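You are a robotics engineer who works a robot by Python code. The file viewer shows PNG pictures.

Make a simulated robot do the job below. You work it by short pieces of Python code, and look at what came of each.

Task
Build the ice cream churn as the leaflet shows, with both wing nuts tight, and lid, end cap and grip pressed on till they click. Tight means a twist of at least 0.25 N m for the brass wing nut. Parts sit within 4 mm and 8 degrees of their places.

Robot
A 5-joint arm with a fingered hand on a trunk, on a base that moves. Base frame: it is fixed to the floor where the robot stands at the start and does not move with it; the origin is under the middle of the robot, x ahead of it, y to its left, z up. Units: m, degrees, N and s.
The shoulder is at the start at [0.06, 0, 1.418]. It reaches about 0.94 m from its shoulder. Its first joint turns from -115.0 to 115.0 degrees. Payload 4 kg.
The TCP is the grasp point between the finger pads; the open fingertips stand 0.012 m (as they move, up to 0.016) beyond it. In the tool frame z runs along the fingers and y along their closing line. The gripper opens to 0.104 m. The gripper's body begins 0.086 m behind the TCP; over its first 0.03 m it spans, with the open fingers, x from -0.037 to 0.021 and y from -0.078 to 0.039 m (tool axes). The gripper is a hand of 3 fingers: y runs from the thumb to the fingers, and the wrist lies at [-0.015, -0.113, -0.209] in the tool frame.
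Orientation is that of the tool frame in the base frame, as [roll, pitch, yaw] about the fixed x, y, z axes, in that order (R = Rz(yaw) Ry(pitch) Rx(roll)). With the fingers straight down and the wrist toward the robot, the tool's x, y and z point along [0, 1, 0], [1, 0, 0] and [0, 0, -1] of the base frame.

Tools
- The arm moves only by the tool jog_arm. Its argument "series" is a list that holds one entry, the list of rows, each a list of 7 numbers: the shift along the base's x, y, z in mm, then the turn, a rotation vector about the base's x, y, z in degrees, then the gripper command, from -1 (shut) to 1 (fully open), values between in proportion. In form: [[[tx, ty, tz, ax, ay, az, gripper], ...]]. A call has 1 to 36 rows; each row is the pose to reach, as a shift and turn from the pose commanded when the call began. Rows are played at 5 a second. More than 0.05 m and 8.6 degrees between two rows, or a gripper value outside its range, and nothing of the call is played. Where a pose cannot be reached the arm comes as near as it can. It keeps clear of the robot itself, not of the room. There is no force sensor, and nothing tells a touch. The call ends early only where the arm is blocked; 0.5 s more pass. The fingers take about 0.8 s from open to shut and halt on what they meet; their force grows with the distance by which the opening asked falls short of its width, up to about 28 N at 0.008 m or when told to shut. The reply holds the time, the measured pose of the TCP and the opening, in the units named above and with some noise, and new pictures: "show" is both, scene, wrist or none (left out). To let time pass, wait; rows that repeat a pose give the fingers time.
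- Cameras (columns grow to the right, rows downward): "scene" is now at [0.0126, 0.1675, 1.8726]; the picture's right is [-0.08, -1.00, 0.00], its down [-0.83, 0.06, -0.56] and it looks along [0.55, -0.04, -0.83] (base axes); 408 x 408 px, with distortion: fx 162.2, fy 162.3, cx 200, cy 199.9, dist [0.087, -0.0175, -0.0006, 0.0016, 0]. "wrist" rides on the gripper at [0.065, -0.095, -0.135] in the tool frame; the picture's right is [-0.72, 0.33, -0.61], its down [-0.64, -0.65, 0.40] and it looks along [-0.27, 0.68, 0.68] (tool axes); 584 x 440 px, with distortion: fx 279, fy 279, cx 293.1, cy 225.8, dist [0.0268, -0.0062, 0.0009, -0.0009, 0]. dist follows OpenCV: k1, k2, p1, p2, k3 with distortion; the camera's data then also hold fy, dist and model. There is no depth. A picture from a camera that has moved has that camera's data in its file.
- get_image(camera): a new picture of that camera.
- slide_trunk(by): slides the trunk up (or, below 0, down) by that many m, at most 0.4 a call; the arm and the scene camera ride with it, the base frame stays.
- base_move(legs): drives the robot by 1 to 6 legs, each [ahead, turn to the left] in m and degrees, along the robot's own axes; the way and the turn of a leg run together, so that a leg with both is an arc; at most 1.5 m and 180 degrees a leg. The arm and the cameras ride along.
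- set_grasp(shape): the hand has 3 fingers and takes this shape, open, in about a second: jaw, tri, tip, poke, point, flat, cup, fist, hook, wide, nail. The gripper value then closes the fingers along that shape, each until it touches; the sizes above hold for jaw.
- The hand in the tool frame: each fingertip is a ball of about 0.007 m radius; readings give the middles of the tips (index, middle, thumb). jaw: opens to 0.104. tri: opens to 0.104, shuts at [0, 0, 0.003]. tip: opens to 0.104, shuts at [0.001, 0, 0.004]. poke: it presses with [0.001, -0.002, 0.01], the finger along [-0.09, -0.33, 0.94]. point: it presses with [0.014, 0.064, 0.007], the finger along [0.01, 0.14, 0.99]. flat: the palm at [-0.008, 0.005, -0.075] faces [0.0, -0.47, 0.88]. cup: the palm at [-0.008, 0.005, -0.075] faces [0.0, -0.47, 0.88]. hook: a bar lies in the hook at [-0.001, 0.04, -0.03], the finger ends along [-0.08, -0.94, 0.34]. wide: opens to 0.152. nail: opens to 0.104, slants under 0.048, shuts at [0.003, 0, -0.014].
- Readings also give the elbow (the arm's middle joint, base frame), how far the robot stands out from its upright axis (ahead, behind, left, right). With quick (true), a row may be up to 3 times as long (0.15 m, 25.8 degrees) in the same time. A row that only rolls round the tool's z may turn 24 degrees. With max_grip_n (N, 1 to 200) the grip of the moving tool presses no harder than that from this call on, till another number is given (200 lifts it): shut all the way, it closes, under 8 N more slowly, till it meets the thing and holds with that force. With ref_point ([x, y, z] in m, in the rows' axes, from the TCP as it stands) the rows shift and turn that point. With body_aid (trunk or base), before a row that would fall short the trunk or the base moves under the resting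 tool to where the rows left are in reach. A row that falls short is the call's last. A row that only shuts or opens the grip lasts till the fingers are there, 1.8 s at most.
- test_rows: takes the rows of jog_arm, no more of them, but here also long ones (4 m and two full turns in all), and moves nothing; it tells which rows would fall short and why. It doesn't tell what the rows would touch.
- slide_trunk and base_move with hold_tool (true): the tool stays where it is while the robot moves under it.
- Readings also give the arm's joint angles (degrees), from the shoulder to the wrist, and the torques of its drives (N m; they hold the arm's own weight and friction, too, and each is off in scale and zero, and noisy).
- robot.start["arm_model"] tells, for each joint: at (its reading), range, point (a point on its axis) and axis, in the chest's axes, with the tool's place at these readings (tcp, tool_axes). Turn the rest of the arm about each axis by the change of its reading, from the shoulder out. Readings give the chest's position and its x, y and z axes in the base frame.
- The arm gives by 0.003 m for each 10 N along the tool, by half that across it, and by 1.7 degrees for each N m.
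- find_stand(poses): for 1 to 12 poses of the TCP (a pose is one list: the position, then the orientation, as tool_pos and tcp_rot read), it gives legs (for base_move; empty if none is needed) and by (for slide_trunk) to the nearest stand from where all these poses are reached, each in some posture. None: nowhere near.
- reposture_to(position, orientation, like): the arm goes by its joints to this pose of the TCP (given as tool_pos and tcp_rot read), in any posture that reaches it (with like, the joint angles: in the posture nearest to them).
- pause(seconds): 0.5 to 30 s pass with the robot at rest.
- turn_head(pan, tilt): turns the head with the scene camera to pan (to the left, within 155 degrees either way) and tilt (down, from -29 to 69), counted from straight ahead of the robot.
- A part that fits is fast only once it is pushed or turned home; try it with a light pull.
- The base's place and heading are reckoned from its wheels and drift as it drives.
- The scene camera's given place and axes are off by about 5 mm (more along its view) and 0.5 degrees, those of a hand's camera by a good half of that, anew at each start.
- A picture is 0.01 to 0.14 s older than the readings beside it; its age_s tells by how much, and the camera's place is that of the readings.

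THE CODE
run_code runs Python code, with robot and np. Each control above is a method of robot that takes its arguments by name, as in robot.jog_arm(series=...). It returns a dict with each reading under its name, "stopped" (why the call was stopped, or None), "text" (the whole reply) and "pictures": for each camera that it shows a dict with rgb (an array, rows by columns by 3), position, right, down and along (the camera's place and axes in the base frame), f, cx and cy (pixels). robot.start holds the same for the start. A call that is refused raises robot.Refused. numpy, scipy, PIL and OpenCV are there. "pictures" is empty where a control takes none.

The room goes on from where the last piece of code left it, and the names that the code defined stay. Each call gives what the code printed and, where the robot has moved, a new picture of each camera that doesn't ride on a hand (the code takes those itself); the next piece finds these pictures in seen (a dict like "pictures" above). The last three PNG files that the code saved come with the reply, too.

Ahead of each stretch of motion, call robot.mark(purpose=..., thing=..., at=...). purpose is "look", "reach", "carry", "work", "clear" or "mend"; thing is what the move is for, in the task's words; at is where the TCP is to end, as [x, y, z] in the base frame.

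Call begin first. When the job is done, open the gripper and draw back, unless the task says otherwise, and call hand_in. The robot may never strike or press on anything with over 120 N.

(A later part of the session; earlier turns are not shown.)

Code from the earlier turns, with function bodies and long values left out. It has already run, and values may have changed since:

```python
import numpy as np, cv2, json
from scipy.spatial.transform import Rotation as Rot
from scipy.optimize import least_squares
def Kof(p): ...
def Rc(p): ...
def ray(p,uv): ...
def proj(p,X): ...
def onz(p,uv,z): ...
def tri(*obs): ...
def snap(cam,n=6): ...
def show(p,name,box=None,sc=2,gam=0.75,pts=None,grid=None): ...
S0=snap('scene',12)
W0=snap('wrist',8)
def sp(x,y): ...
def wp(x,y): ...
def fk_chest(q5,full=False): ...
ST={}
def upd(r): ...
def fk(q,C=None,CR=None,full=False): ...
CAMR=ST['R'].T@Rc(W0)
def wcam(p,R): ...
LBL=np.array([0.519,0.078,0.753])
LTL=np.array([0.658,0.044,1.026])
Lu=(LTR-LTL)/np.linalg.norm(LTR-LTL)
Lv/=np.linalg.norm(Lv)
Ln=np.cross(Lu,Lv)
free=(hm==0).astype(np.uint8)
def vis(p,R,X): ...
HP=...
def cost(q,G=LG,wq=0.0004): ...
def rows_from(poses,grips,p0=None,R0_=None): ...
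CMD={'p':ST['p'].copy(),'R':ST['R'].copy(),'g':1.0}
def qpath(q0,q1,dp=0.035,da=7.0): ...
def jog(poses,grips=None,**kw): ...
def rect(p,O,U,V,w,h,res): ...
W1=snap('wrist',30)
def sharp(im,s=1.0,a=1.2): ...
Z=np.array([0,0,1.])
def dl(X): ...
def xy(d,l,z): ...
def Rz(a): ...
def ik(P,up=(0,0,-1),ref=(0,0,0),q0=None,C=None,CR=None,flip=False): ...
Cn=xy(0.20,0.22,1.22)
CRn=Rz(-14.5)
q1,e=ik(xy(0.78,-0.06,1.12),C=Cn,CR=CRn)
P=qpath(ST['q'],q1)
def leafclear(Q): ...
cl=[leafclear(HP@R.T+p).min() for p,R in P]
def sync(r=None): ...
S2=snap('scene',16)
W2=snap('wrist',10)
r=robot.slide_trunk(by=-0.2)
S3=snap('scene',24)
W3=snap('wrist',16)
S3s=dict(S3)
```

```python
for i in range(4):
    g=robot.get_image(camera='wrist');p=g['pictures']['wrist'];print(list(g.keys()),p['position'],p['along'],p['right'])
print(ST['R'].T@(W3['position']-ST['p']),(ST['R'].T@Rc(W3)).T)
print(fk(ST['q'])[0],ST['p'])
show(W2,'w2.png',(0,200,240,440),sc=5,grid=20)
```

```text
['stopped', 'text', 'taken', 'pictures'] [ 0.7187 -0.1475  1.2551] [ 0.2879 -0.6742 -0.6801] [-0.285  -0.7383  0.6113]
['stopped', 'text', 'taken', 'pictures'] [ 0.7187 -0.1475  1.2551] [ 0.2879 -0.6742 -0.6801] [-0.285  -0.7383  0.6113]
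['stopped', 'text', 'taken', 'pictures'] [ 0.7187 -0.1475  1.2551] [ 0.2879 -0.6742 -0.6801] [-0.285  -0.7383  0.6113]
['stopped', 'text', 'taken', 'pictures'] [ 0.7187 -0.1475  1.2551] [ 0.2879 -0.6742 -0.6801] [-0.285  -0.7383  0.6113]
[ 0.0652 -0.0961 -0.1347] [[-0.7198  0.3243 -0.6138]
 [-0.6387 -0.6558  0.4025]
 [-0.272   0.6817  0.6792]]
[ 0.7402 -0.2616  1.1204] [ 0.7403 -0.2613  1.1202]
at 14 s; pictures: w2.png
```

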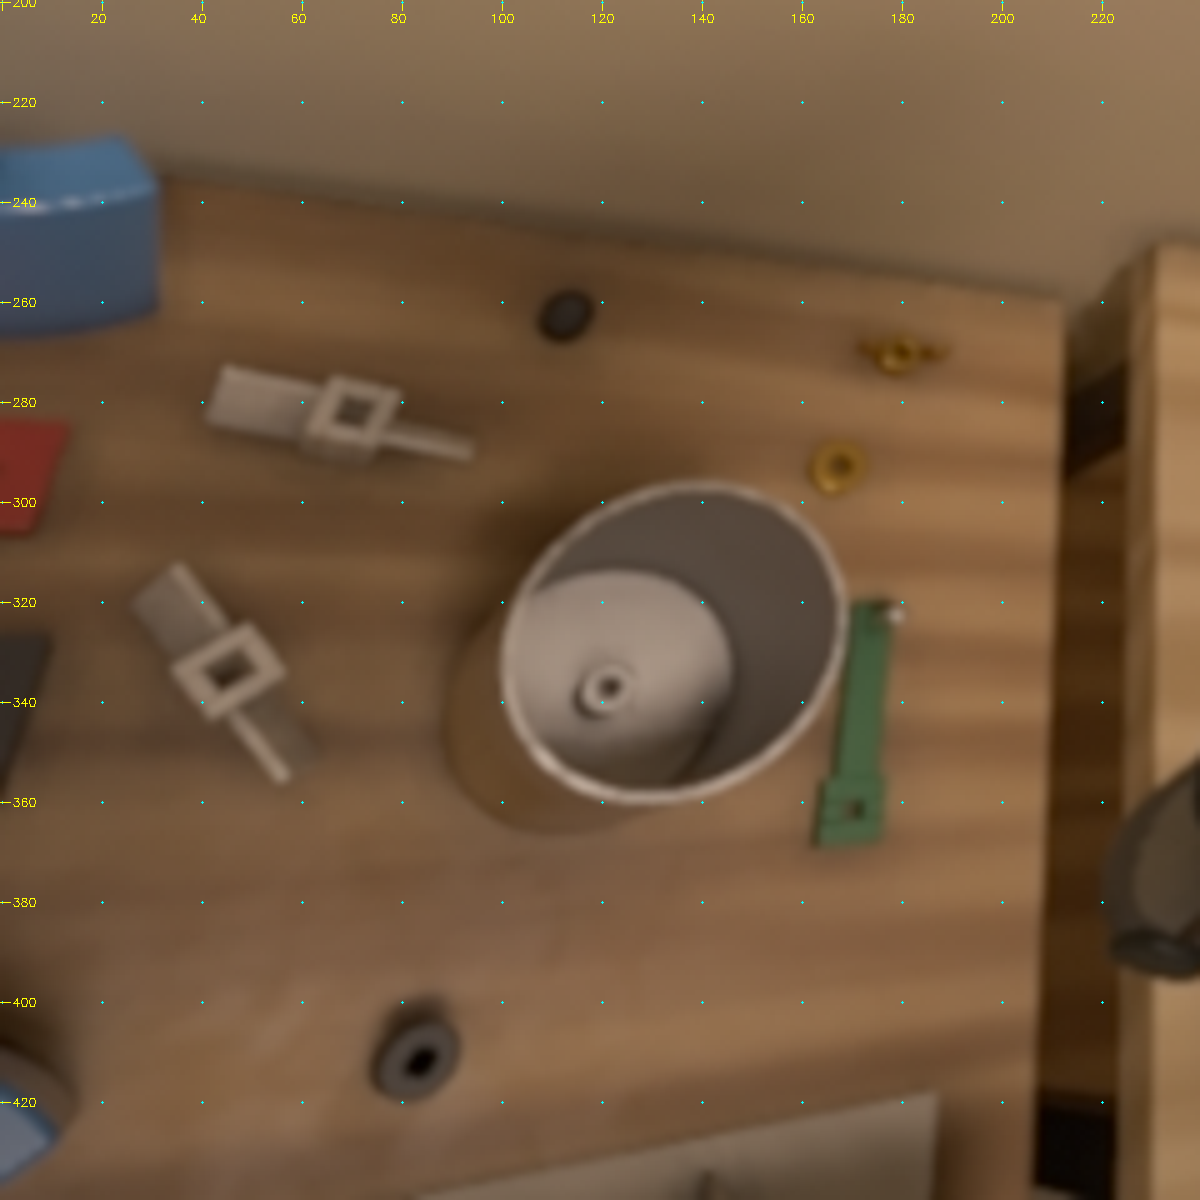

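```python
for W in (W2,W3): print(W['position'],W['along'],W['right'])
print(S2['position'],S2['along'],S3['position'],S3['along'])
for n,a,b in [('boss',(121.5,337),(148.7,318.2)),('spacer2',(83.7,411.5),(103.3,418)),('cap',(113.3,261.7),(135,224.5)),('nut2',(179.7,270),(213.7,240)),('padA',(70.3,281.7),(82.3,243.5)),('padB',(45.4,333.8),(49.5,310)),('crankhole',(170.2,361.2),(208.6,351.5)),('crankpin',(178.7,322.6),(218.9,302.3)),('tablecorner',(212,260.5),(249.5,232)),('leafback',(186.8,418),(232,425)),('bridgecorner',(13.5,284.3),(5.8,243.3))]:
    X,e=tri((W2,a),(W3,b));print(n,X,dl(X),e)
from scipy.ndimage import map_coordinates
def gray(p): return p['rgb'].astype(np.float32).mean(2)
def circ(c,r,n=72,a0=0,a1=360):
    t=np.radians(np.linspace(a0,a1,n,endpoint=False));return np.array(c)+r*np.c_[np.cos(t),np.sin(t),0*t]
def ridgepts(p,c,r,n=72,w=4,mode='ridge',a0=0,a1=360,G=None):
    G=gray(p) if G is None else G
    U=proj(p,circ(c,r,n,a0,a1));U2=proj(p,circ(c,r,n,a0+.5,a1+.5));T=U2-U;T/=np.linalg.norm(T,axis=1,keepdims=True);N=np.c_[T[:,1],-T[:,0]]
    N*=np.sign(np.sum(N*(U-proj(p,c)),1))[:,None]
    s=np.arange(-w,w+.01,.1);out=[]
    for u,nn,tt in zip(U,N,T):
        prof=np.mean([map_coordinates(G,((u+k*tt)[::-1,None]+nn[::-1,None]*s),order=3,mode='nearest',prefilter=False) for k in(-.7,0,.7)],0)
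        if mode=='ridge': v=-np.gradient(np.gradient(prof))
        elif mode=='dark': v=np.gradient(np.gradient(prof))
        elif mode=='up': v=np.gradient(prof)
        elif mode=='down': v=-np.gradient(prof)
        else: v=np.abs(np.gradient(prof))
        i=np.argmax(v[3:-3])+3
        if 3<i<len(s)-4 and 1<u[0]<G.shape[1]-2 and 1<u[1]<G.shape[0]-2: out.append(u+nn*s[i])
    return np.array(out)
def rays(p,UV):
    n=cv2.undistortPointsIter(np.array(UV,float).reshape(-1,1,2),Kof(p),np.array(p['dist'],float),None,None,(3,50,1e-9)).reshape(-1,2)
    return np.c_[n,np.ones(len(n))]@Rc(p).T
def onzs(p,UV,z):
    d=rays(p,UV);return p['position']+d*((z-p['position'][2])/d[:,2])[:,None]
def fitcirc(obs,c,r,fixz=False,fixr=False):
    def un(x): return np.array([x[0],x[1],c[2] if fixz else x[2]]),(r if fixr else x[3])
    def f(x):
        cc,rr=un(x);return np.concatenate([(np.linalg.norm(onzs(p,U,cc[2])[:,:2]-cc[:2],axis=1)-rr)/np.linalg.norm(cc-p['position'])*p['f'] for p,U in obs])
    s=least_squares(f,[*c,r],loss='soft_l1',f_scale=0.3,x_scale=0.01);cc,rr=un(s.x);return cc,rr,np.median(np.abs(s.fun))
c,r_,_=fitcirc([(W2,[(100.5,332),(140,296.3),(168.5,324),(130,359),(112,308),(155,352)]),(W3,[(130,301),(174,259.5),(217,302),(173,343.5),(142,271),(205,331)])],[0.8,-0.29,0.9],0.05)
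for it in range(2):
    c,r_,e=fitcirc([(W,ridgepts(W,c,r_,w=3)) for W in(W2,W3)],c,r_);print(c,dl(c),r_,e)
CANC=c.copy()
print(fitcirc([(W2,[(88.5,343),(93,357),(103,364.5),(113,366),(93,329)]),(W3,[(106.5,325),(111,342),(122,353),(137,357),(112,307)])],[c[0],c[1],0.75],r_+0.001,fixr=True))
```

```text
[ 0.7185 -0.148   1.4532] [ 0.2898 -0.6727 -0.6808] [-0.2841 -0.7398  0.61  ]
[ 0.7187 -0.1475  1.2551] [ 0.2879 -0.6742 -0.6801] [-0.285  -0.7383  0.6113]
[0.3115 0.3232 1.8726] [ 0.5221 -0.1912 -0.8312] [0.3113 0.3228 1.6729] [ 0.5223 -0.1904 -0.8312]
boss [ 0.7749 -0.2681  0.7873] [ 0.8174 -0.0655  0.7873] [0.0004 0.0004]
spacer2 [ 0.6749 -0.202   0.823 ] [ 0.7039 -0.0266  0.823 ] [0.0002 0.0002]
cap [ 0.9353 -0.2709  0.7671] [ 0.9733 -0.0281  0.7671] [0.0008 0.0008]
nut2 [ 0.8972 -0.4034  0.7724] [ 0.9696 -0.1659  0.7724] [0.0005 0.0005]
padA [ 0.8965 -0.1962  0.7904] [0.9171 0.0345 0.7904] [0.0008 0.0008]
padB [ 0.812  -0.1603  0.7841] [0.8263 0.0481 0.7841] [0.0006 0.0006]
crankhole [ 0.7033 -0.3515  0.7763] [ 0.7689 -0.1642  0.7763] [0.0006 0.0006]
crankpin [ 0.7726 -0.3685  0.8108] [ 0.8402 -0.1634  0.8108] [0.0007 0.0007]
tablecorner [ 0.9119 -0.4911  0.7719] [ 1.0058 -0.2471  0.7719] [0.0011 0.0011]
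leafback [ 0.5902 -0.3682  0.7741] [ 0.6636 -0.2087  0.7741] [0.0004 0.0004]
bridgecorner [ 0.9113 -0.121   0.7655] [0.9126 0.1111 0.7655] [0.0007 0.0007]
[ 0.7744 -0.2682  0.9125] [ 0.8169 -0.0657  0.9125] 0.04824546575137492 0.20055690101058732
[ 0.7744 -0.2682  0.9124] [ 0.8169 -0.0658  0.9124] 0.04825344963673068 0.20264151975439115
(array([ 0.7746, -0.2672,  0.7773]), np.float64(0.04925344963673068), np.float64(0.24776525105648348))
at 14 s; pictures: none, as the robot has not moved
```

```python
WS=[]
CAMP0=np.array([0.065,-0.095,-0.135])
M=np.mean([CAMR,ST['R'].T@Rc(W3)],0);u,_,vt=np.linalg.svd(M);CAMR=u@vt;CAMP=CAMP0.copy();print(CAMR.T)
tc=wcam(np.zeros(3),np.eye(3))
F=np.array(ST['fingertips']);U=proj(tc,F);print(U)
pts=[]
for f in F:
    v=f-CAMP;v/=np.linalg.norm(v);a=np.cross(v,Z);a/=np.linalg.norm(a);b=np.cross(v,a)
    pts+=list(proj(tc,[f+0.007*(np.cos(t)*a+np.sin(t)*b) for t in np.linspace(0,6.28,20)]))+[proj(tc,f)]
show(W3,'w3.png',(200,170,380,410),sc=5,grid=20,pts=np.array(pts),gam=0.5)
for n,a,b in [('canrim',proj(W3,CANC),(267.3,181.2)),('cap',(134.3,225.5),(248,178)),('tablecorner',(249.5,232),(277.5,172)),('bridgecorner',(5.8,243.3),(230.7,185.7))]:
    X,e=tri((W3,a),(S3,b));print(n,X,dl(X),e)
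```

```text
[[-0.7202  0.326  -0.6125]
 [-0.6394 -0.6544  0.4036]
 [-0.2693  0.6822  0.6797]]
[[302.7036 216.9885]
 [319.2395 230.356 ]
 [240.452  377.2948]]
canrim [ 0.771  -0.2653  0.925 ] [ 0.8129 -0.0638  0.925 ] [0.002 0.002]
cap [ 0.9232 -0.2638  0.7915] [ 0.9598 -0.0243  0.7915] [0.0009 0.0009]
tablecorner [ 0.9001 -0.479   0.7947] [ 0.9914 -0.2384  0.7947] [0.0038 0.0038]
bridgecorner [ 0.9051 -0.122   0.7859] [0.9068 0.1085 0.7859] [0.0018 0.0018]
at 14 s; pictures: w3.png
```

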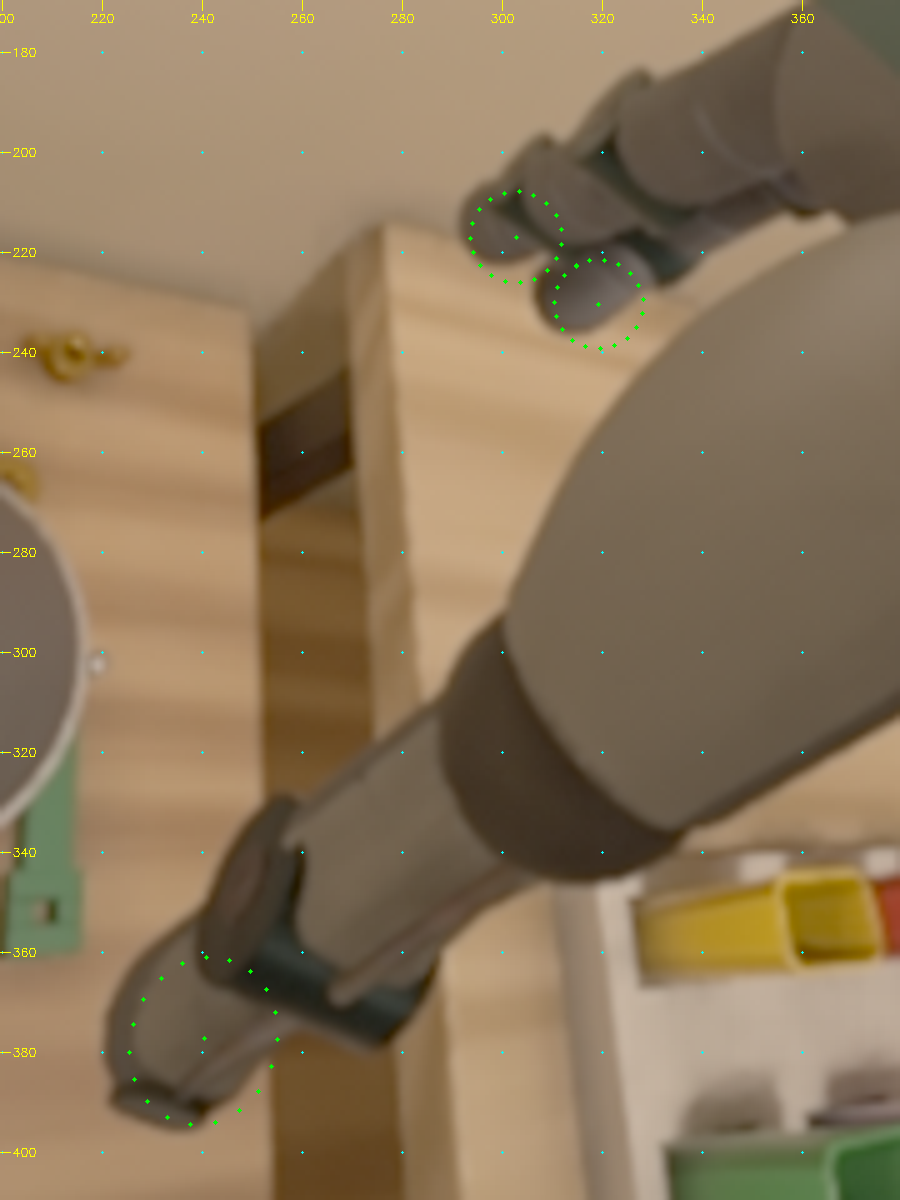

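```python
PICS={'W0':W0,'W1':W1,'W2':W2,'W3':W3,'S0':S0,'S2':S2,'S3':S3}
HIST=[]
def wsnap(name,n=10):
    W=snap('wrist',n);W['tp']=ST['p'].copy();W['tR']=ST['R'].copy();W['cp']=CMD['p'].copy();W['cR']=CMD['R'].copy();W['q']=ST['q'].copy();W['C']=ST['C'].copy();W['CR']=ST['CR'].copy();W['tips']=np.array(ST['fingertips']);W['station']=STATION
    PICS[name]=W
    Rr=Rc(W)@CAMR.T;pc=W['position']-Rr@CAMP0;pf,Rf=fk(ST['q'])
    dv=lambda R:np.degrees(Rot.from_matrix(R@CMD['R'].T).as_rotvec()).round(2)
    print(name,'vs cmd: read',((ST['p']-CMD['p'])*1e3).round(1),dv(ST['R']),'cam',((pc-CMD['p'])*1e3).round(1),dv(Rr),'fk',((pf-CMD['p'])*1e3).round(1),dv(Rf))
    return W
STATION=1
def line(P1,up=(0,0,-1),ref=(0,0,0),step=0.03,n=None,ease=True,start=None,q0=None):
    ref=np.array(ref,float)
    p0,R0_=(CMD['p'],CMD['R']) if start is None else start
    P0=p0+R0_@ref;P1=np.array(P1,float);up0=R0_.T@Z;up=np.array(up,float)/np.linalg.norm(up)
    if n is None: n=max(1,int(np.ceil(np.linalg.norm(P1-P0)/step)),int(np.ceil(np.degrees(np.arccos(np.clip(up0@up,-1,1)))/4)))
    s=np.linspace(0,1,n+1)[1:]
    if ease: s=0.5*s+0.5*(3*s**2-2*s**3)
    q=ST['q'] if q0 is None else q0;out=[]
    for t in s:
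        q,e=ik(P0+(P1-P0)*t,up0+(up-up0)*t,ref,q0=q)
        assert e<2e-3,('ik',e,q)
        out.append(fk(q))
    line.q=q
    return out
robot.mark(purpose='reach',thing='can',at=[0.7744,-0.2682,0.89])
r=upd(robot.set_grasp(shape='wide'));print(r['fingertips'],r['width'],r['tool_pos'])
jog(line([0.7744,-0.2682,0.985]),0.8)
print(ST['fingertips'])
W4=wsnap('W4');show(W4,'w4.png',(0,60,400,440),sc=3.5,grid=20)
```

```text
[[0.0059, 0.0822, -0.0142], [-0.0112, 0.0818, -0.011], [0.0001, -0.0834, -0.0144]] 0.1505 [0.7402, -0.2611, 1.1198]
t 16.9 stop None pos [ 0.7722 -0.2679  0.9819] err mm [-2.2  0.3 -3.1] deg [ 0.2  0.2 -0.3] w 0.137 q [27.8 42.4 98.5  2.4  0.1] tq [  0.25 -16.98  -6.11  -0.64  -0.02] chest [0.2545 0.1641 1.2186]
[[0.0063, 0.0713, -0.0061], [-0.0109, 0.0728, -0.0064], [0.0, -0.0717, -0.0065]]
W4 vs cmd: read [-2.2  0.3 -3.1] [ 0.21  0.22 -0.33] cam [-0.8 -0.2 -2.8] [ 0.25  0.14 -0.12] fk [-0.9 -0.8 -2.4] [ 0.25  0.18 -0.2 ]
at 17 s; pictures: scene, w4.png
```

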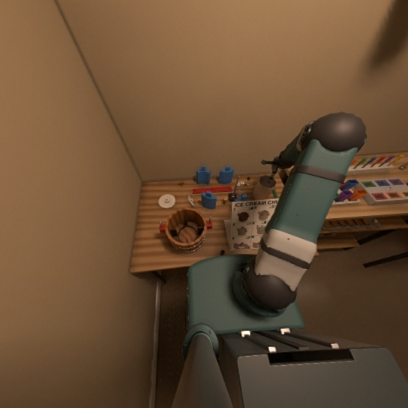

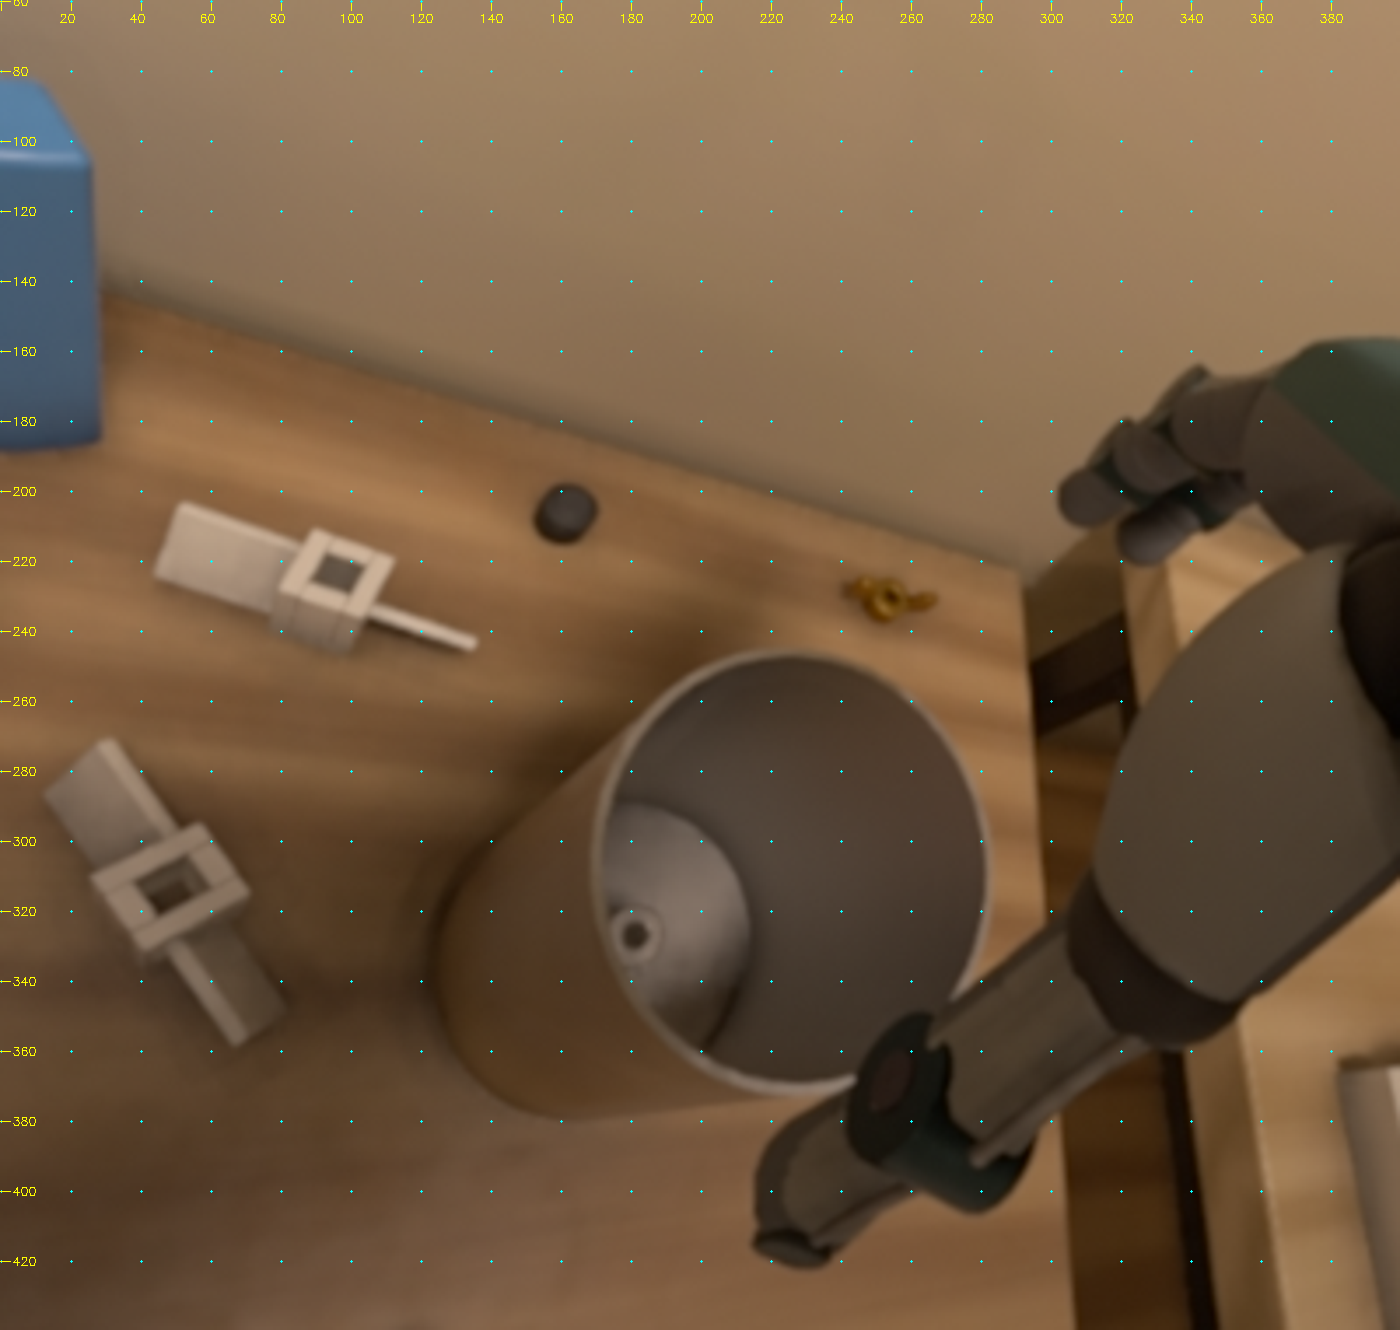

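```python
for k in('W0','W1'): PICS[k]['station']=0
for k in('W2','W3'): PICS[k]['station']=1
PICS['S0']['station']=0;PICS['S2']['station']=1;PICS['S3']['station']=1
OBS={}
def ob(name,**kw):
    OBS.setdefault(name,{}).update({k:np.array(v,float) for k,v in kw.items()})
for n,a,b,c in [('boss',(121.5,337),(148.7,318.2),(181.3,326.5)),('spacer2',(83.7,411.5),(103.3,418),None),('nut2',(179.7,270),(213.7,240),(254.3,230.3)),('padA',(70.3,281.7),(82.3,243.5),(96,223)),('padB',(45.4,333.8),(49.5,310),(48.5,313)),('crankhole',(170.2,361.2),(208.6,351.5),None),('crankpin',(178.7,322.6),(218.9,302.3),None),('tablecorner',(212,260.5),(249.5,232),(291,223)),('leafback',(186.8,418),(232,425),None),('bridgecorner',(13.5,284.3),(5.8,243.3),None)]:
    ob(n,W2=a,W3=b)
    if c: ob(n,W4=c)
# leaflet matches W0-W1
res=0.0005;O=LTL+0.01*Lv-0.01*Lu
A=rect(W1,O,Lu,-Lv,0.45,0.33,res).mean(2);B=rect(W0,O,Lu,-Lv,0.45,0.33,res).mean(2)
def rmask(p): 
    q=dict(p);q['rgb']=(cv2.erode(free,np.ones((9,9),np.uint8))*1.0);return rect(q,O,Lu,-Lv,0.45,0.33,res)>0.9
mA,mB=rmask(W1),rmask(W0);A=cv2.GaussianBlur(A,(0,0),1.3)
cs=cv2.goodFeaturesToTrack(A,150,0.02,25,mask=(cv2.erode((mA&mB).astype(np.uint8),np.ones((41,41),np.uint8))),blockSize=9).reshape(-1,2).astype(int)
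def subpix(m):
    y,x=np.unravel_index(np.argmax(m),m.shape)
    if 0<x<m.shape[1]-1 and 0<y<m.shape[0]-1:
        return x+.5*(m[y,x-1]-m[y,x+1])/(m[y,x-1]-2*m[y,x]+m[y,x+1]),y+.5*(m[y-1,x]-m[y+1,x])/(m[y-1,x]-2*m[y,x]+m[y+1,x]),m[y,x]
    return x,y,0
nn=0
for x,y in cs:
    h=16;s=24
    if min(x,y)<h+s or x>A.shape[1]-h-s-1 or y>A.shape[0]-h-s-1 : continue
    m=cv2.matchTemplate(B[y-h-s:y+h+s+1,x-h-s:x+h+s+1],A[y-h:y+h+1,x-h:x+h+1],cv2.TM_CCOEFF_NORMED)
    dx,dy,sc=subpix(m)
    if sc>0.92:
        ob('lf%d'%nn,W1=proj(W1,O+res*(x*Lu-y*Lv)),W0=proj(W0,O+res*((x+dx-s)*Lu-(y+dy-s)*Lv)));nn+=1
print(nn)
CIR={'canrim':{'c':CANC.copy(),'r':0.04825,'obs':{}}}
c,r_,e=fitcirc([(W4,[(170,305),(226,246),(282,310),(226,370.5),(185,264),(268,266)])],CANC,0.04825,fixr=True);print(c)
for k,cc in(('W2',CANC),('W3',CANC),('W4',c)):
    U=ridgepts(PICS[k],cc,0.04825,n=36,w=3)
    if k=='W4': U=U[~((U[:,0]>240)&(U[:,1]>340))]
    CIR['canrim']['obs'][k]=U
MOUNT={'W':np.zeros(6),'S':np.zeros(6)};STN={0:np.zeros(3),1:np.zeros(3)};NOISE={}
def corr(p,kind=None,m=None,nz=None,st=None):
    kind=kind or ('W' if p['f']>200 else 'S');m=MOUNT[kind] if m is None else m
    R=Rc(p);t=np.array(p['position'],float)
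    if nz is not None: R=Rot.from_rotvec(nz[3:]).as_matrix()@R;t=t+nz[:3]
    t=t+R@m[:3];R=R@Rot.from_rotvec(m[3:]).as_matrix()
    if st is not None: Rs=Rz(np.degrees(st[2]));R=Rs@R;t=Rs@(t-[0.7,0.1,0])+[0.7+st[0],0.1+st[1],0]
    d=dict(p);d.update(position=t,right=R[:,0],down=R[:,1],along=R[:,2]);return d
def undist(p,UV): return cv2.undistortPointsIter(np.array(UV,float).reshape(-1,1,2),Kof(p),np.array(p['dist'],float),None,None,(3,50,1e-9)).reshape(-1,2)
TIPOBS=[((0.0064,0.0578,0.0032),(299.6,213.8)),((-0.0114,0.0595,0.0034),(315,227.5)),((0.0063,0.0713,-0.0061),(310.5,201.5)),((-0.0109,0.0728,-0.0064),(327,212.5))]
REFST=1
def BA(tipw=1/1.2,verbose=True):
    names=[n for n in OBS if len(OBS[n])>1];pics=sorted({k for n in names for k in OBS[n]}|{k for c in CIR.values() for k in c['obs']})
    sts=sorted({PICS[k]['station'] for k in pics}-{REFST});cn=list(CIR)
    X0=np.array([tri(*[(corr(PICS[k],st=STN.get(PICS[k]['station'])),uv) for k,uv in OBS[n].items()])[0] for n in names])
    base={k:(Rc(PICS[k]),np.array(PICS[k]['position'],float)) for k in pics}
    PO={k:([i for i,n in enumerate(names) if k in OBS[n]]) for k in pics};PU={k:undist(PICS[k],[OBS[names[i]][k] for i in PO[k]]) if PO[k] else None for k in pics}
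    CU={(n,k):undist(PICS[k],U) for n in cn for k,U in CIR[n]['obs'].items()}
    tu=undist(W0,[t[1] for t in TIPOBS]);tx=np.array([t[0] for t in TIPOBS])
    x0=np.r_[MOUNT['W'],MOUNT['S'],np.zeros(6*len(pics)),np.ravel([STN.get(s,np.zeros(3)) for s in sts]),X0.ravel(),np.ravel([[*CIR[n]['c'],CIR[n]['r']] for n in cn])]
    def un(x):
        i=12;nz=x[i:i+6*len(pics)].reshape(-1,6);i+=6*len(pics);st=x[i:i+3*len(sts)].reshape(-1,3);i+=3*len(sts);X=x[i:i+3*len(names)].reshape(-1,3);i+=3*len(names);return x[:6],x[6:12],nz,st,X,x[i:].reshape(-1,4)
    def f(x):
        mw,ms,nz,st,X,cc=un(x);out=[mw[:3]/0.002,mw[3:]/np.radians(0.25),ms[:3]/0.005,ms[3:]/np.radians(0.5),(nz[:,:3]/0.0007).ravel(),(nz[:,3:]/np.radians(0.1)).ravel(),(st/[0.02,0.02,0.02]).ravel()]
        RM={'W':Rot.from_rotvec(mw[3:]).as_matrix(),'S':Rot.from_rotvec(ms[3:]).as_matrix()};TM={'W':mw[:3],'S':ms[:3]};RN=Rot.from_rotvec(nz[:,3:]).as_matrix()
        for j,k in enumerate(pics):
            R,t=base[k];R=RN[j]@R;t=t+nz[j,:3];t=t+R@TM[k[0]];R=R@RM[k[0]];s=PICS[k]['station']
            if s!=REFST:
                a=st[sts.index(s)];ca,sa=np.cos(a[2]),np.sin(a[2]);Rs=np.array([[ca,-sa,0],[sa,ca,0],[0,0,1]]);R=Rs@R;t=Rs@(t-[0.7,0.1,0])+[0.7+a[0],0.1+a[1],0]
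            F=PICS[k]['f']
            if PO[k]: c=(X[PO[k]]-t)@R;out.append(((c[:,:2]/c[:,2:]-PU[k])*F/0.4).ravel())
            for i,n in enumerate(cn):
                if (n,k) in CU:
                    d=np.c_[CU[n,k],np.ones(len(CU[n,k]))]@R.T;P=t+d*((cc[i,2]-t[2])/d[:,2])[:,None]
                    out.append((np.linalg.norm(P[:,:2]-cc[i,:2],axis=1)-cc[i,3])/np.linalg.norm(cc[i,:3]-t)*F/0.4)
        c=(tx-(CAMP0+CAMR@mw[:3]))@(CAMR@RM['W']);out.append(((c[:,:2]/c[:,2:]-tu)*279*tipw).ravel())
        return np.concatenate(out)
    s=least_squares(f,x0,loss='soft_l1',f_scale=2,x_scale=0.001,max_nfev=25)
    mw,ms,nz,st,X,cc=un(s.x);MOUNT.update(W=mw.copy(),S=ms.copy());NOISE.update(zip(pics,nz));STN.update(zip(sts,st))
    cov=np.linalg.pinv(s.jac.T@s.jac);sd=np.sqrt(np.diag(cov))
    for i,n in enumerate(cn): CIR[n].update(c=cc[i,:3].copy(),r=cc[i,3])
    PTS.update(zip(names,X))
    if verbose:
        print('rms',np.sqrt(np.mean(s.fun**2)),'mount',mw[:3]*1e3,np.degrees(mw[3:]),'sd',sd[:3]*1e3,np.degrees(sd[3:6]));print('scene',ms[:3]*1e3,np.degrees(ms[3:]),'stn',STN,'tipres',s.fun[-2*len(TIPOBS):]/max(tipw,1e-9))
PTS={}
for tw in (1e-3,1/1.2):
    BA(tw);print({n:PTS[n] for n in PTS if not n.startswith('lf')},CIR['canrim']['c'],CIR['canrim']['r'])
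```

```text
40
[ 0.7752 -0.27    0.9102]
rms 0.6668403194437199 mount [ 1.0603 -0.3493 -0.1285] [-0.2823  0.4194  0.0762] sd [1.4712 1.5146 1.9929] [0.1887 0.1432 0.1954]
scene [-0.  0. -0.] [ 0.  0. -0.] stn {0: array([ 0., -0., -0.]), 1: array([0., 0., 0.])} tipres [-0.3385  2.2651  0.8261  1.8854  1.7    -1.4391  1.0555  0.5532]
{'boss': array([ 0.7728, -0.2718,  0.7903]), 'spacer2': array([ 0.6711, -0.2079,  0.8001]), 'nut2': array([ 0.894 , -0.4089,  0.7731]), 'padA': array([ 0.8944, -0.2008,  0.7928]), 'padB': array([ 0.8092, -0.1643,  0.7932]), 'crankhole': array([ 0.7004, -0.3584,  0.7694]), 'crankpin': array([ 0.7704, -0.3748,  0.8071]), 'tablecorner': array([ 0.9118, -0.5022,  0.7635]), 'leafback': array([ 0.5854, -0.3745,  0.7677]), 'bridgecorner': array([ 0.9081, -0.1263,  0.772 ])} [ 0.7734 -0.2727  0.91  ] 0.04871870281941884
rms 0.6828334102007579 mount [ 1.4689  0.3565 -0.7758] [-0.2691  0.4465  0.0493] sd [0.7288 0.8365 1.9995] [0.174  0.1358 0.1853]
scene [-0.  0. -0.] [ 0.  0. -0.] stn {0: array([-0.,  0.,  0.]), 1: array([0., 0., 0.])} tipres [-1.0221  1.4416  0.1032  1.0559  0.9923 -2.1962  0.3096 -0.2135]
{'boss': array([ 0.7718, -0.2719,  0.7908]), 'spacer2': array([ 0.6701, -0.208 ,  0.8006]), 'nut2': array([ 0.893 , -0.409 ,  0.7737]), 'padA': array([ 0.8934, -0.2009,  0.7932]), 'padB': array([ 0.8082, -0.1644,  0.7936]), 'crankhole': array([ 0.6994, -0.3585,  0.77  ]), 'crankpin': array([ 0.7694, -0.3749,  0.8077]), 'tablecorner': array([ 0.9109, -0.5022,  0.7642]), 'leafback': array([ 0.5845, -0.3746,  0.7685]), 'bridgecorner': array([ 0.9071, -0.1264,  0.7723])} [ 0.7724 -0.2727  0.9105] 0.048721727090832334
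at 17 s; pictures: none, as the robot has not moved
```

```python
def est(W=None,apply=True):
    "best estimate of the tool pose from reading, camera pose and joints"
    if W is None: W=robot.get_image(camera='wrist')['pictures']['wrist']
    Rr=Rc(W)@CAMR.T;pc=W['position']-Rr@CAMP0;pf,Rf=fk(ST['q'])
    p=0.4*ST['p']+0.4*pc+0.2*pf;R=Rot.from_matrix([ST['R'],Rr,Rf]).mean([.4,.4,.2]).as_matrix()
    if apply: CMD.update(p=p,R=R)
    return p,R
def cw(name):
    p=PICS[name];return corr(p,nz=NOISE.get(name),st=STN.get(p['station']) if p['station']!=REFST else None)
est(W4)
c=CIR['canrim']['c']
P=line([c[0],c[1],0.889],ref=(-0.001,0,0),n=5)
jog(P,[0.75,0.7,0.7,0.65,0.65])
W5=wsnap('W5');show(W5,'w5.png',(0,60,440,440),sc=3,grid=20,pts=proj(cw('W5'),circ(c,0.0487,36)))
print(ST['fingertips'])
```

```text
t 18.3 stop None pos [ 0.7721 -0.2704  0.8893] err mm [-1.   1.6  0.3] deg [ 0.  -0.1 -0.1] w 0.1234 q [28.  54.3 95.2 -6.6  0.1] tq [  0.74 -18.24  -5.33  -0.65  -0.07] chest [0.2546 0.164  1.2186]
W5 vs cmd: read [-1.   1.6  0.3] [ 0.   -0.14 -0.09] cam [-0.3  1.1  0.8] [-0.08 -0.09  0.04] fk [ 0.4 -0.1  1.6] [-0.02 -0.1  -0.07]
[[0.0056, 0.068, -0.0027], [-0.0106, 0.0695, -0.0024], [-0.0009, -0.0681, -0.0034]]
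at 18 s; pictures: scene, w5.png
```

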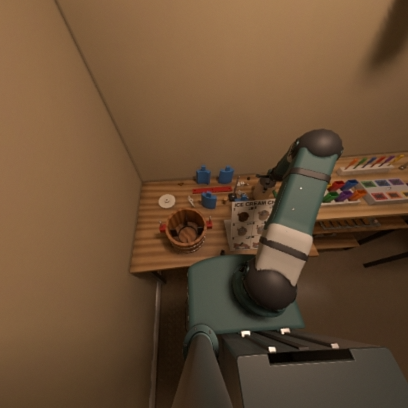

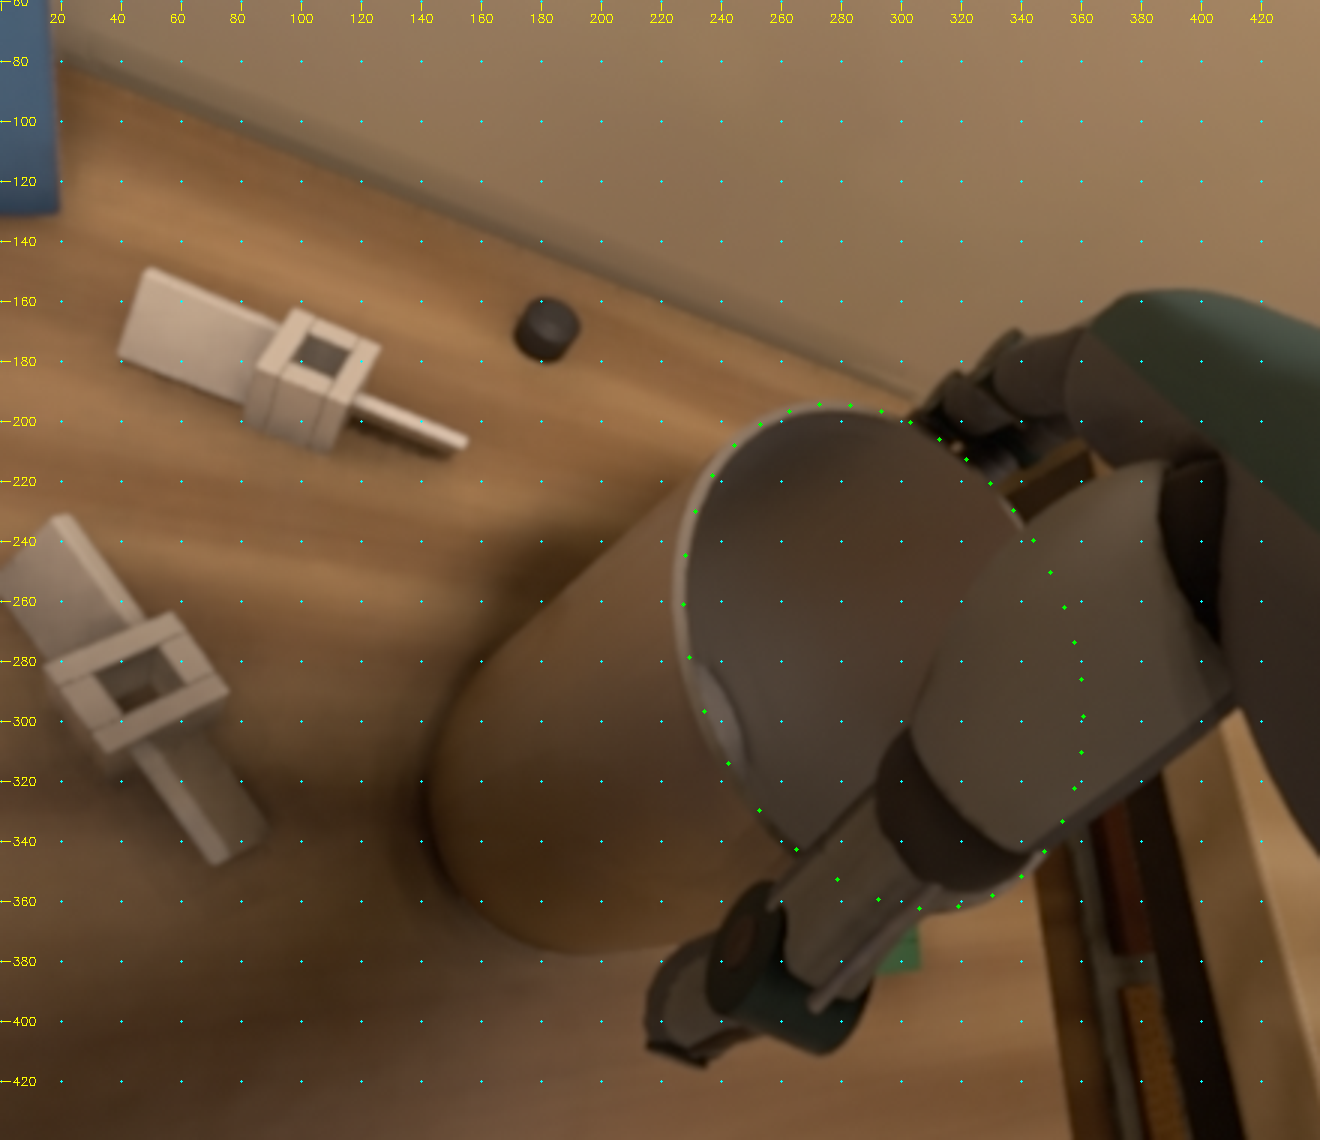

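```python
ob('padA',W5=(106.5,177.3));ob('padB',W5=(47,287))
CIR['canrim']['obs']['W5']=np.array([u for u in ridgepts(cw('W5'),c,0.0487,n=48,w=4) if (u[0]<290 and u[1]<275)])
here=lambda n=1:[(CMD['p'].copy(),CMD['R'].copy())]*n
jog(here(2),[0.1,0.1]);print(ST['fingertips'])
robot.mark(purpose='carry',thing='can',at=[0.66,0.28,0.90])
jog(line(CMD['p']+[0,0,0.14]))
print(ST['fingertips'])
W6=wsnap('W6');show(W6,'w6.png',(0,60,440,440),sc=3,grid=20)
```

```text
t 19.4 stop None pos [ 0.7722 -0.2698  0.8922] err mm [-0.9  2.2  3.2] deg [-0.1 -0.2 -0.1] w 0.1052 q [28.  54.2 95.3 -6.8  0.1] tq [  0.24 -17.44  -5.67  -0.68  -0.05] chest [0.254  0.166  1.2185]
[[0.0064, 0.0569, 0.0033], [-0.0111, 0.0531, 0.0038], [-0.0001, -0.0593, 0.001]]
t 20.9 stop None pos [ 0.7727 -0.269   1.0308] err mm [-0.4  3.   1.8] deg [-0.1 -0.2 -0. ] w 0.0905 q [28.  37.  98.6  7.2  0.1] tq [  0.27 -17.8   -8.24  -0.91  -0.02] chest [0.2555 0.165  1.2195]
[[0.0059, 0.0573, 0.002], [-0.0111, 0.0536, 0.0043], [0.0004, -0.0571, 0.0017]]
W6 vs cmd: read [-0.4  3.   1.8] [-0.07 -0.21 -0.  ] cam [0.6 1.4 2.8] [-0.16 -0.24  0.25] fk [1.  1.1 2.8] [-0.08 -0.16  0.03]
at 21 s; pictures: scene, w6.png
```

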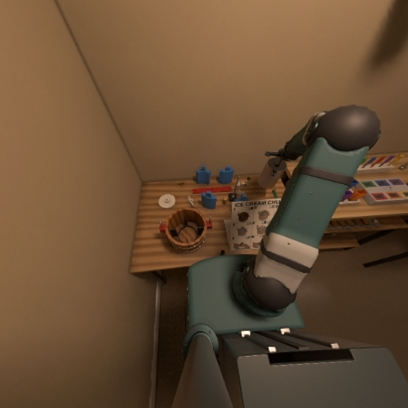

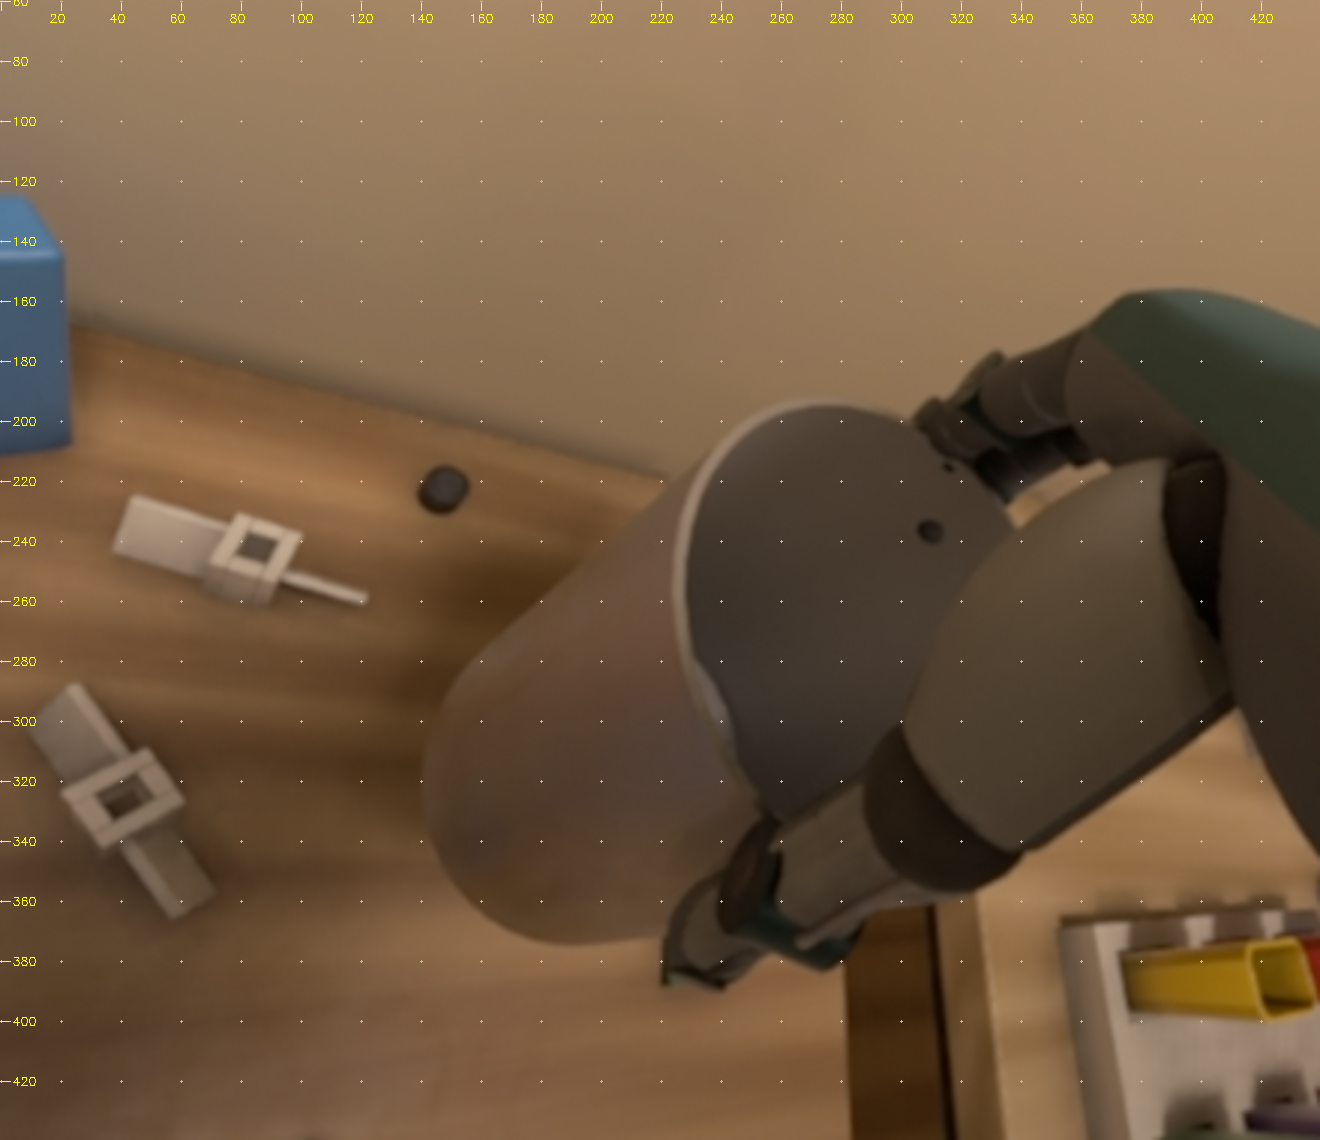

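```python
ob('padA',W6=(86.3,242));ob('padB',W6=(41.7,326))
p4,R4=(0.4*W4['tp']+0.4*(W4['position']-Rc(W4)@CAMR.T@CAMP0)+0.2*fk(W4['q'],W4['C'],W4['CR'])[0]),None
CMD['p']=CMD['p']+(W4['cp']-p4)
def trunk(by):
    z0=ST['C'][2];r=upd(robot.slide_trunk(by=by));CMD['p']=CMD['p']+[0,0,by]
    print('trunk',r['stopped'],ST['C'],'err',((ST['p']-CMD['p'])*1e3).round(1),'t',r['clock'])
trunk(0.16)
jog(line(xy(0.72,0.10,1.19),step=0.035))
W7=wsnap('W7');show(W7,'w7.png',(0,100,330,440),sc=4,grid=20)
```

```text
trunk None [0.2534 0.1647 1.3787] err [-1.8  1.2 -2.4] t 23.4
t 25.1 stop None pos [ 0.7206 -0.084   1.1877] err mm [-1.5 -0.5 -2.3] deg [-0.3 -0.2 -0.1] w 0.0904 q [ 15.8  19.1 131.2  -7.6  -0.3] tq [  0.1  -12.13  -6.37  -0.87   0.  ] chest [0.2533 0.1649 1.3787]
W7 vs cmd: read [-1.5 -0.5 -2.3] [-0.33 -0.15 -0.05] cam [-1.7  0.1 -1.3] [-0.38 -0.21  0.22] fk [-3.4 -0.3 -1.1] [-0.3  -0.15 -0.  ]
at 25 s; pictures: scene, w7.png
```

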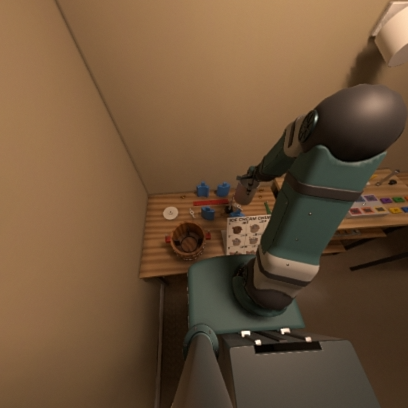

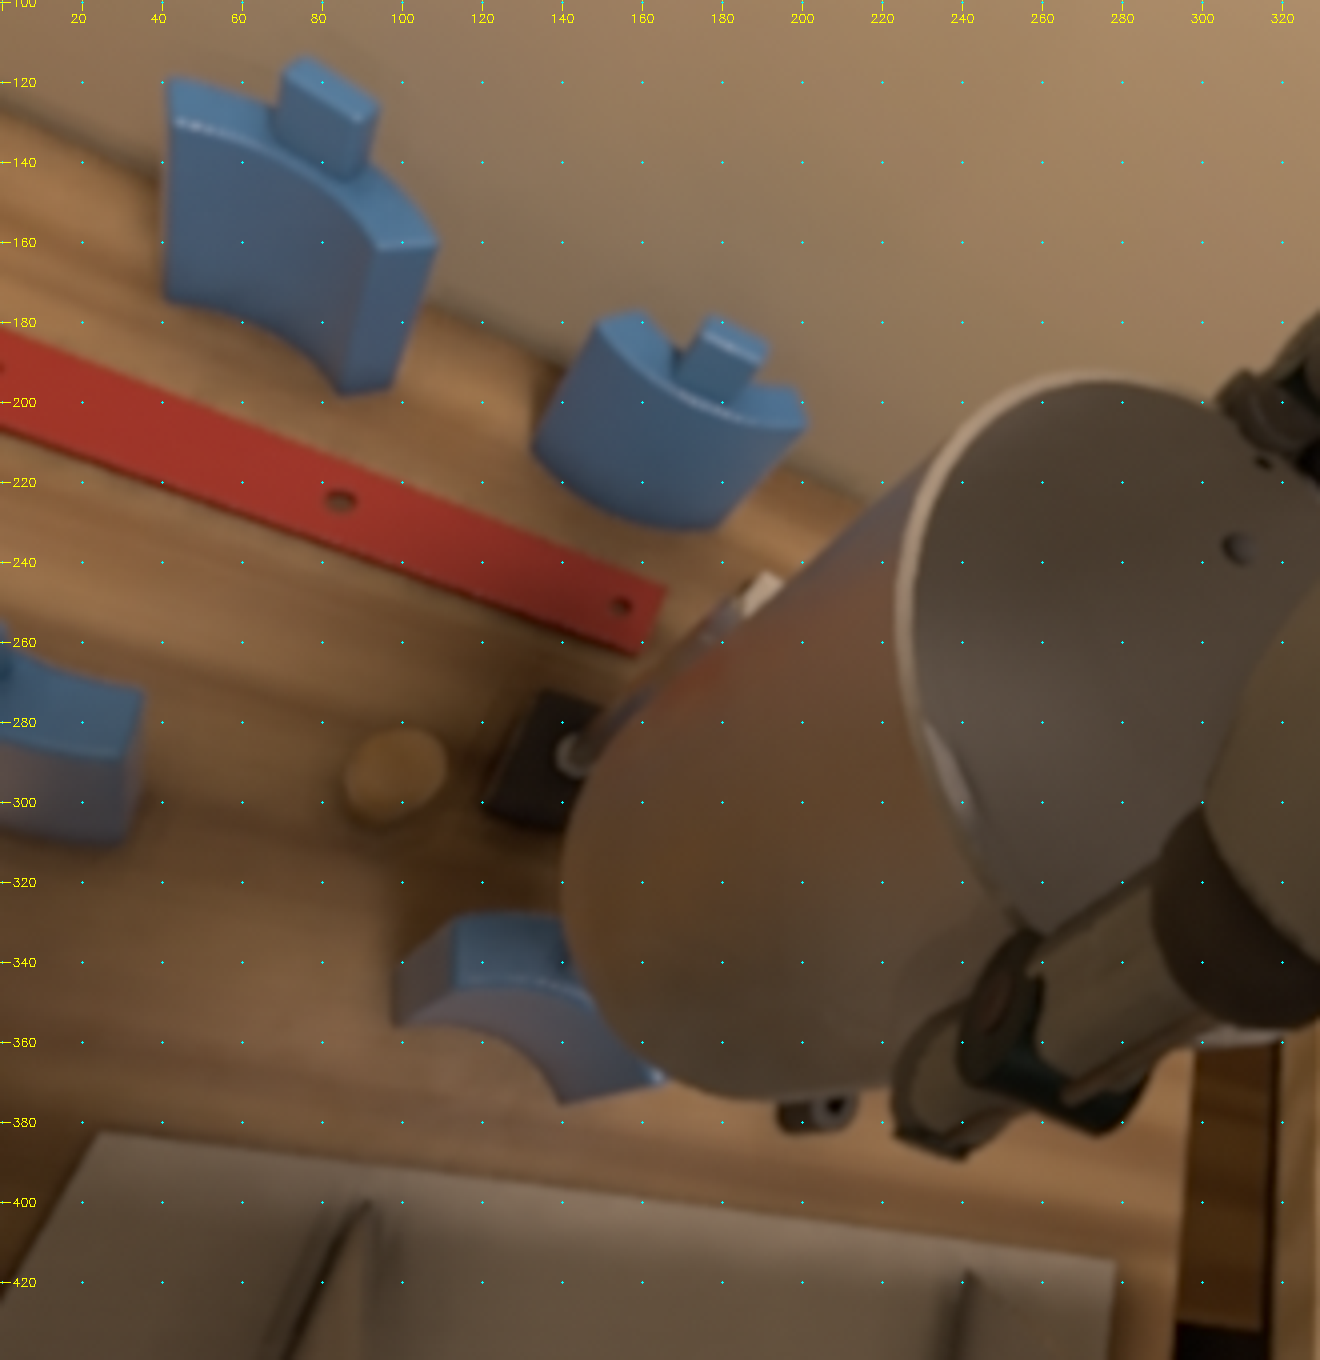

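```python
jog(line(xy(0.65,0.37,1.14),step=0.035))
W8=wsnap('W8');show(W8,'w8.png',(0,0,330,440),sc=3.3,grid=20)
```

```text
t 27.6 stop None pos [0.7182 0.1957 1.1386] err mm [-3.7  0.2 -1.4] deg [ 0.2 -0.3 -0. ] w 0.0903 q [-20.2  22.1 142.1 -21.6   0.2] tq [ -0.04 -11.4   -4.64  -0.94   0.  ] chest [0.2532 0.1649 1.3787]
W8 vs cmd: read [-3.7  0.2 -1.4] [ 0.22 -0.28 -0.04] cam [-1.4  0.8 -1.5] [ 0.18 -0.45  0.01] fk [-3.6  0.5 -0.4] [ 0.16 -0.38 -0.09]
at 28 s; pictures: scene, w8.png
```

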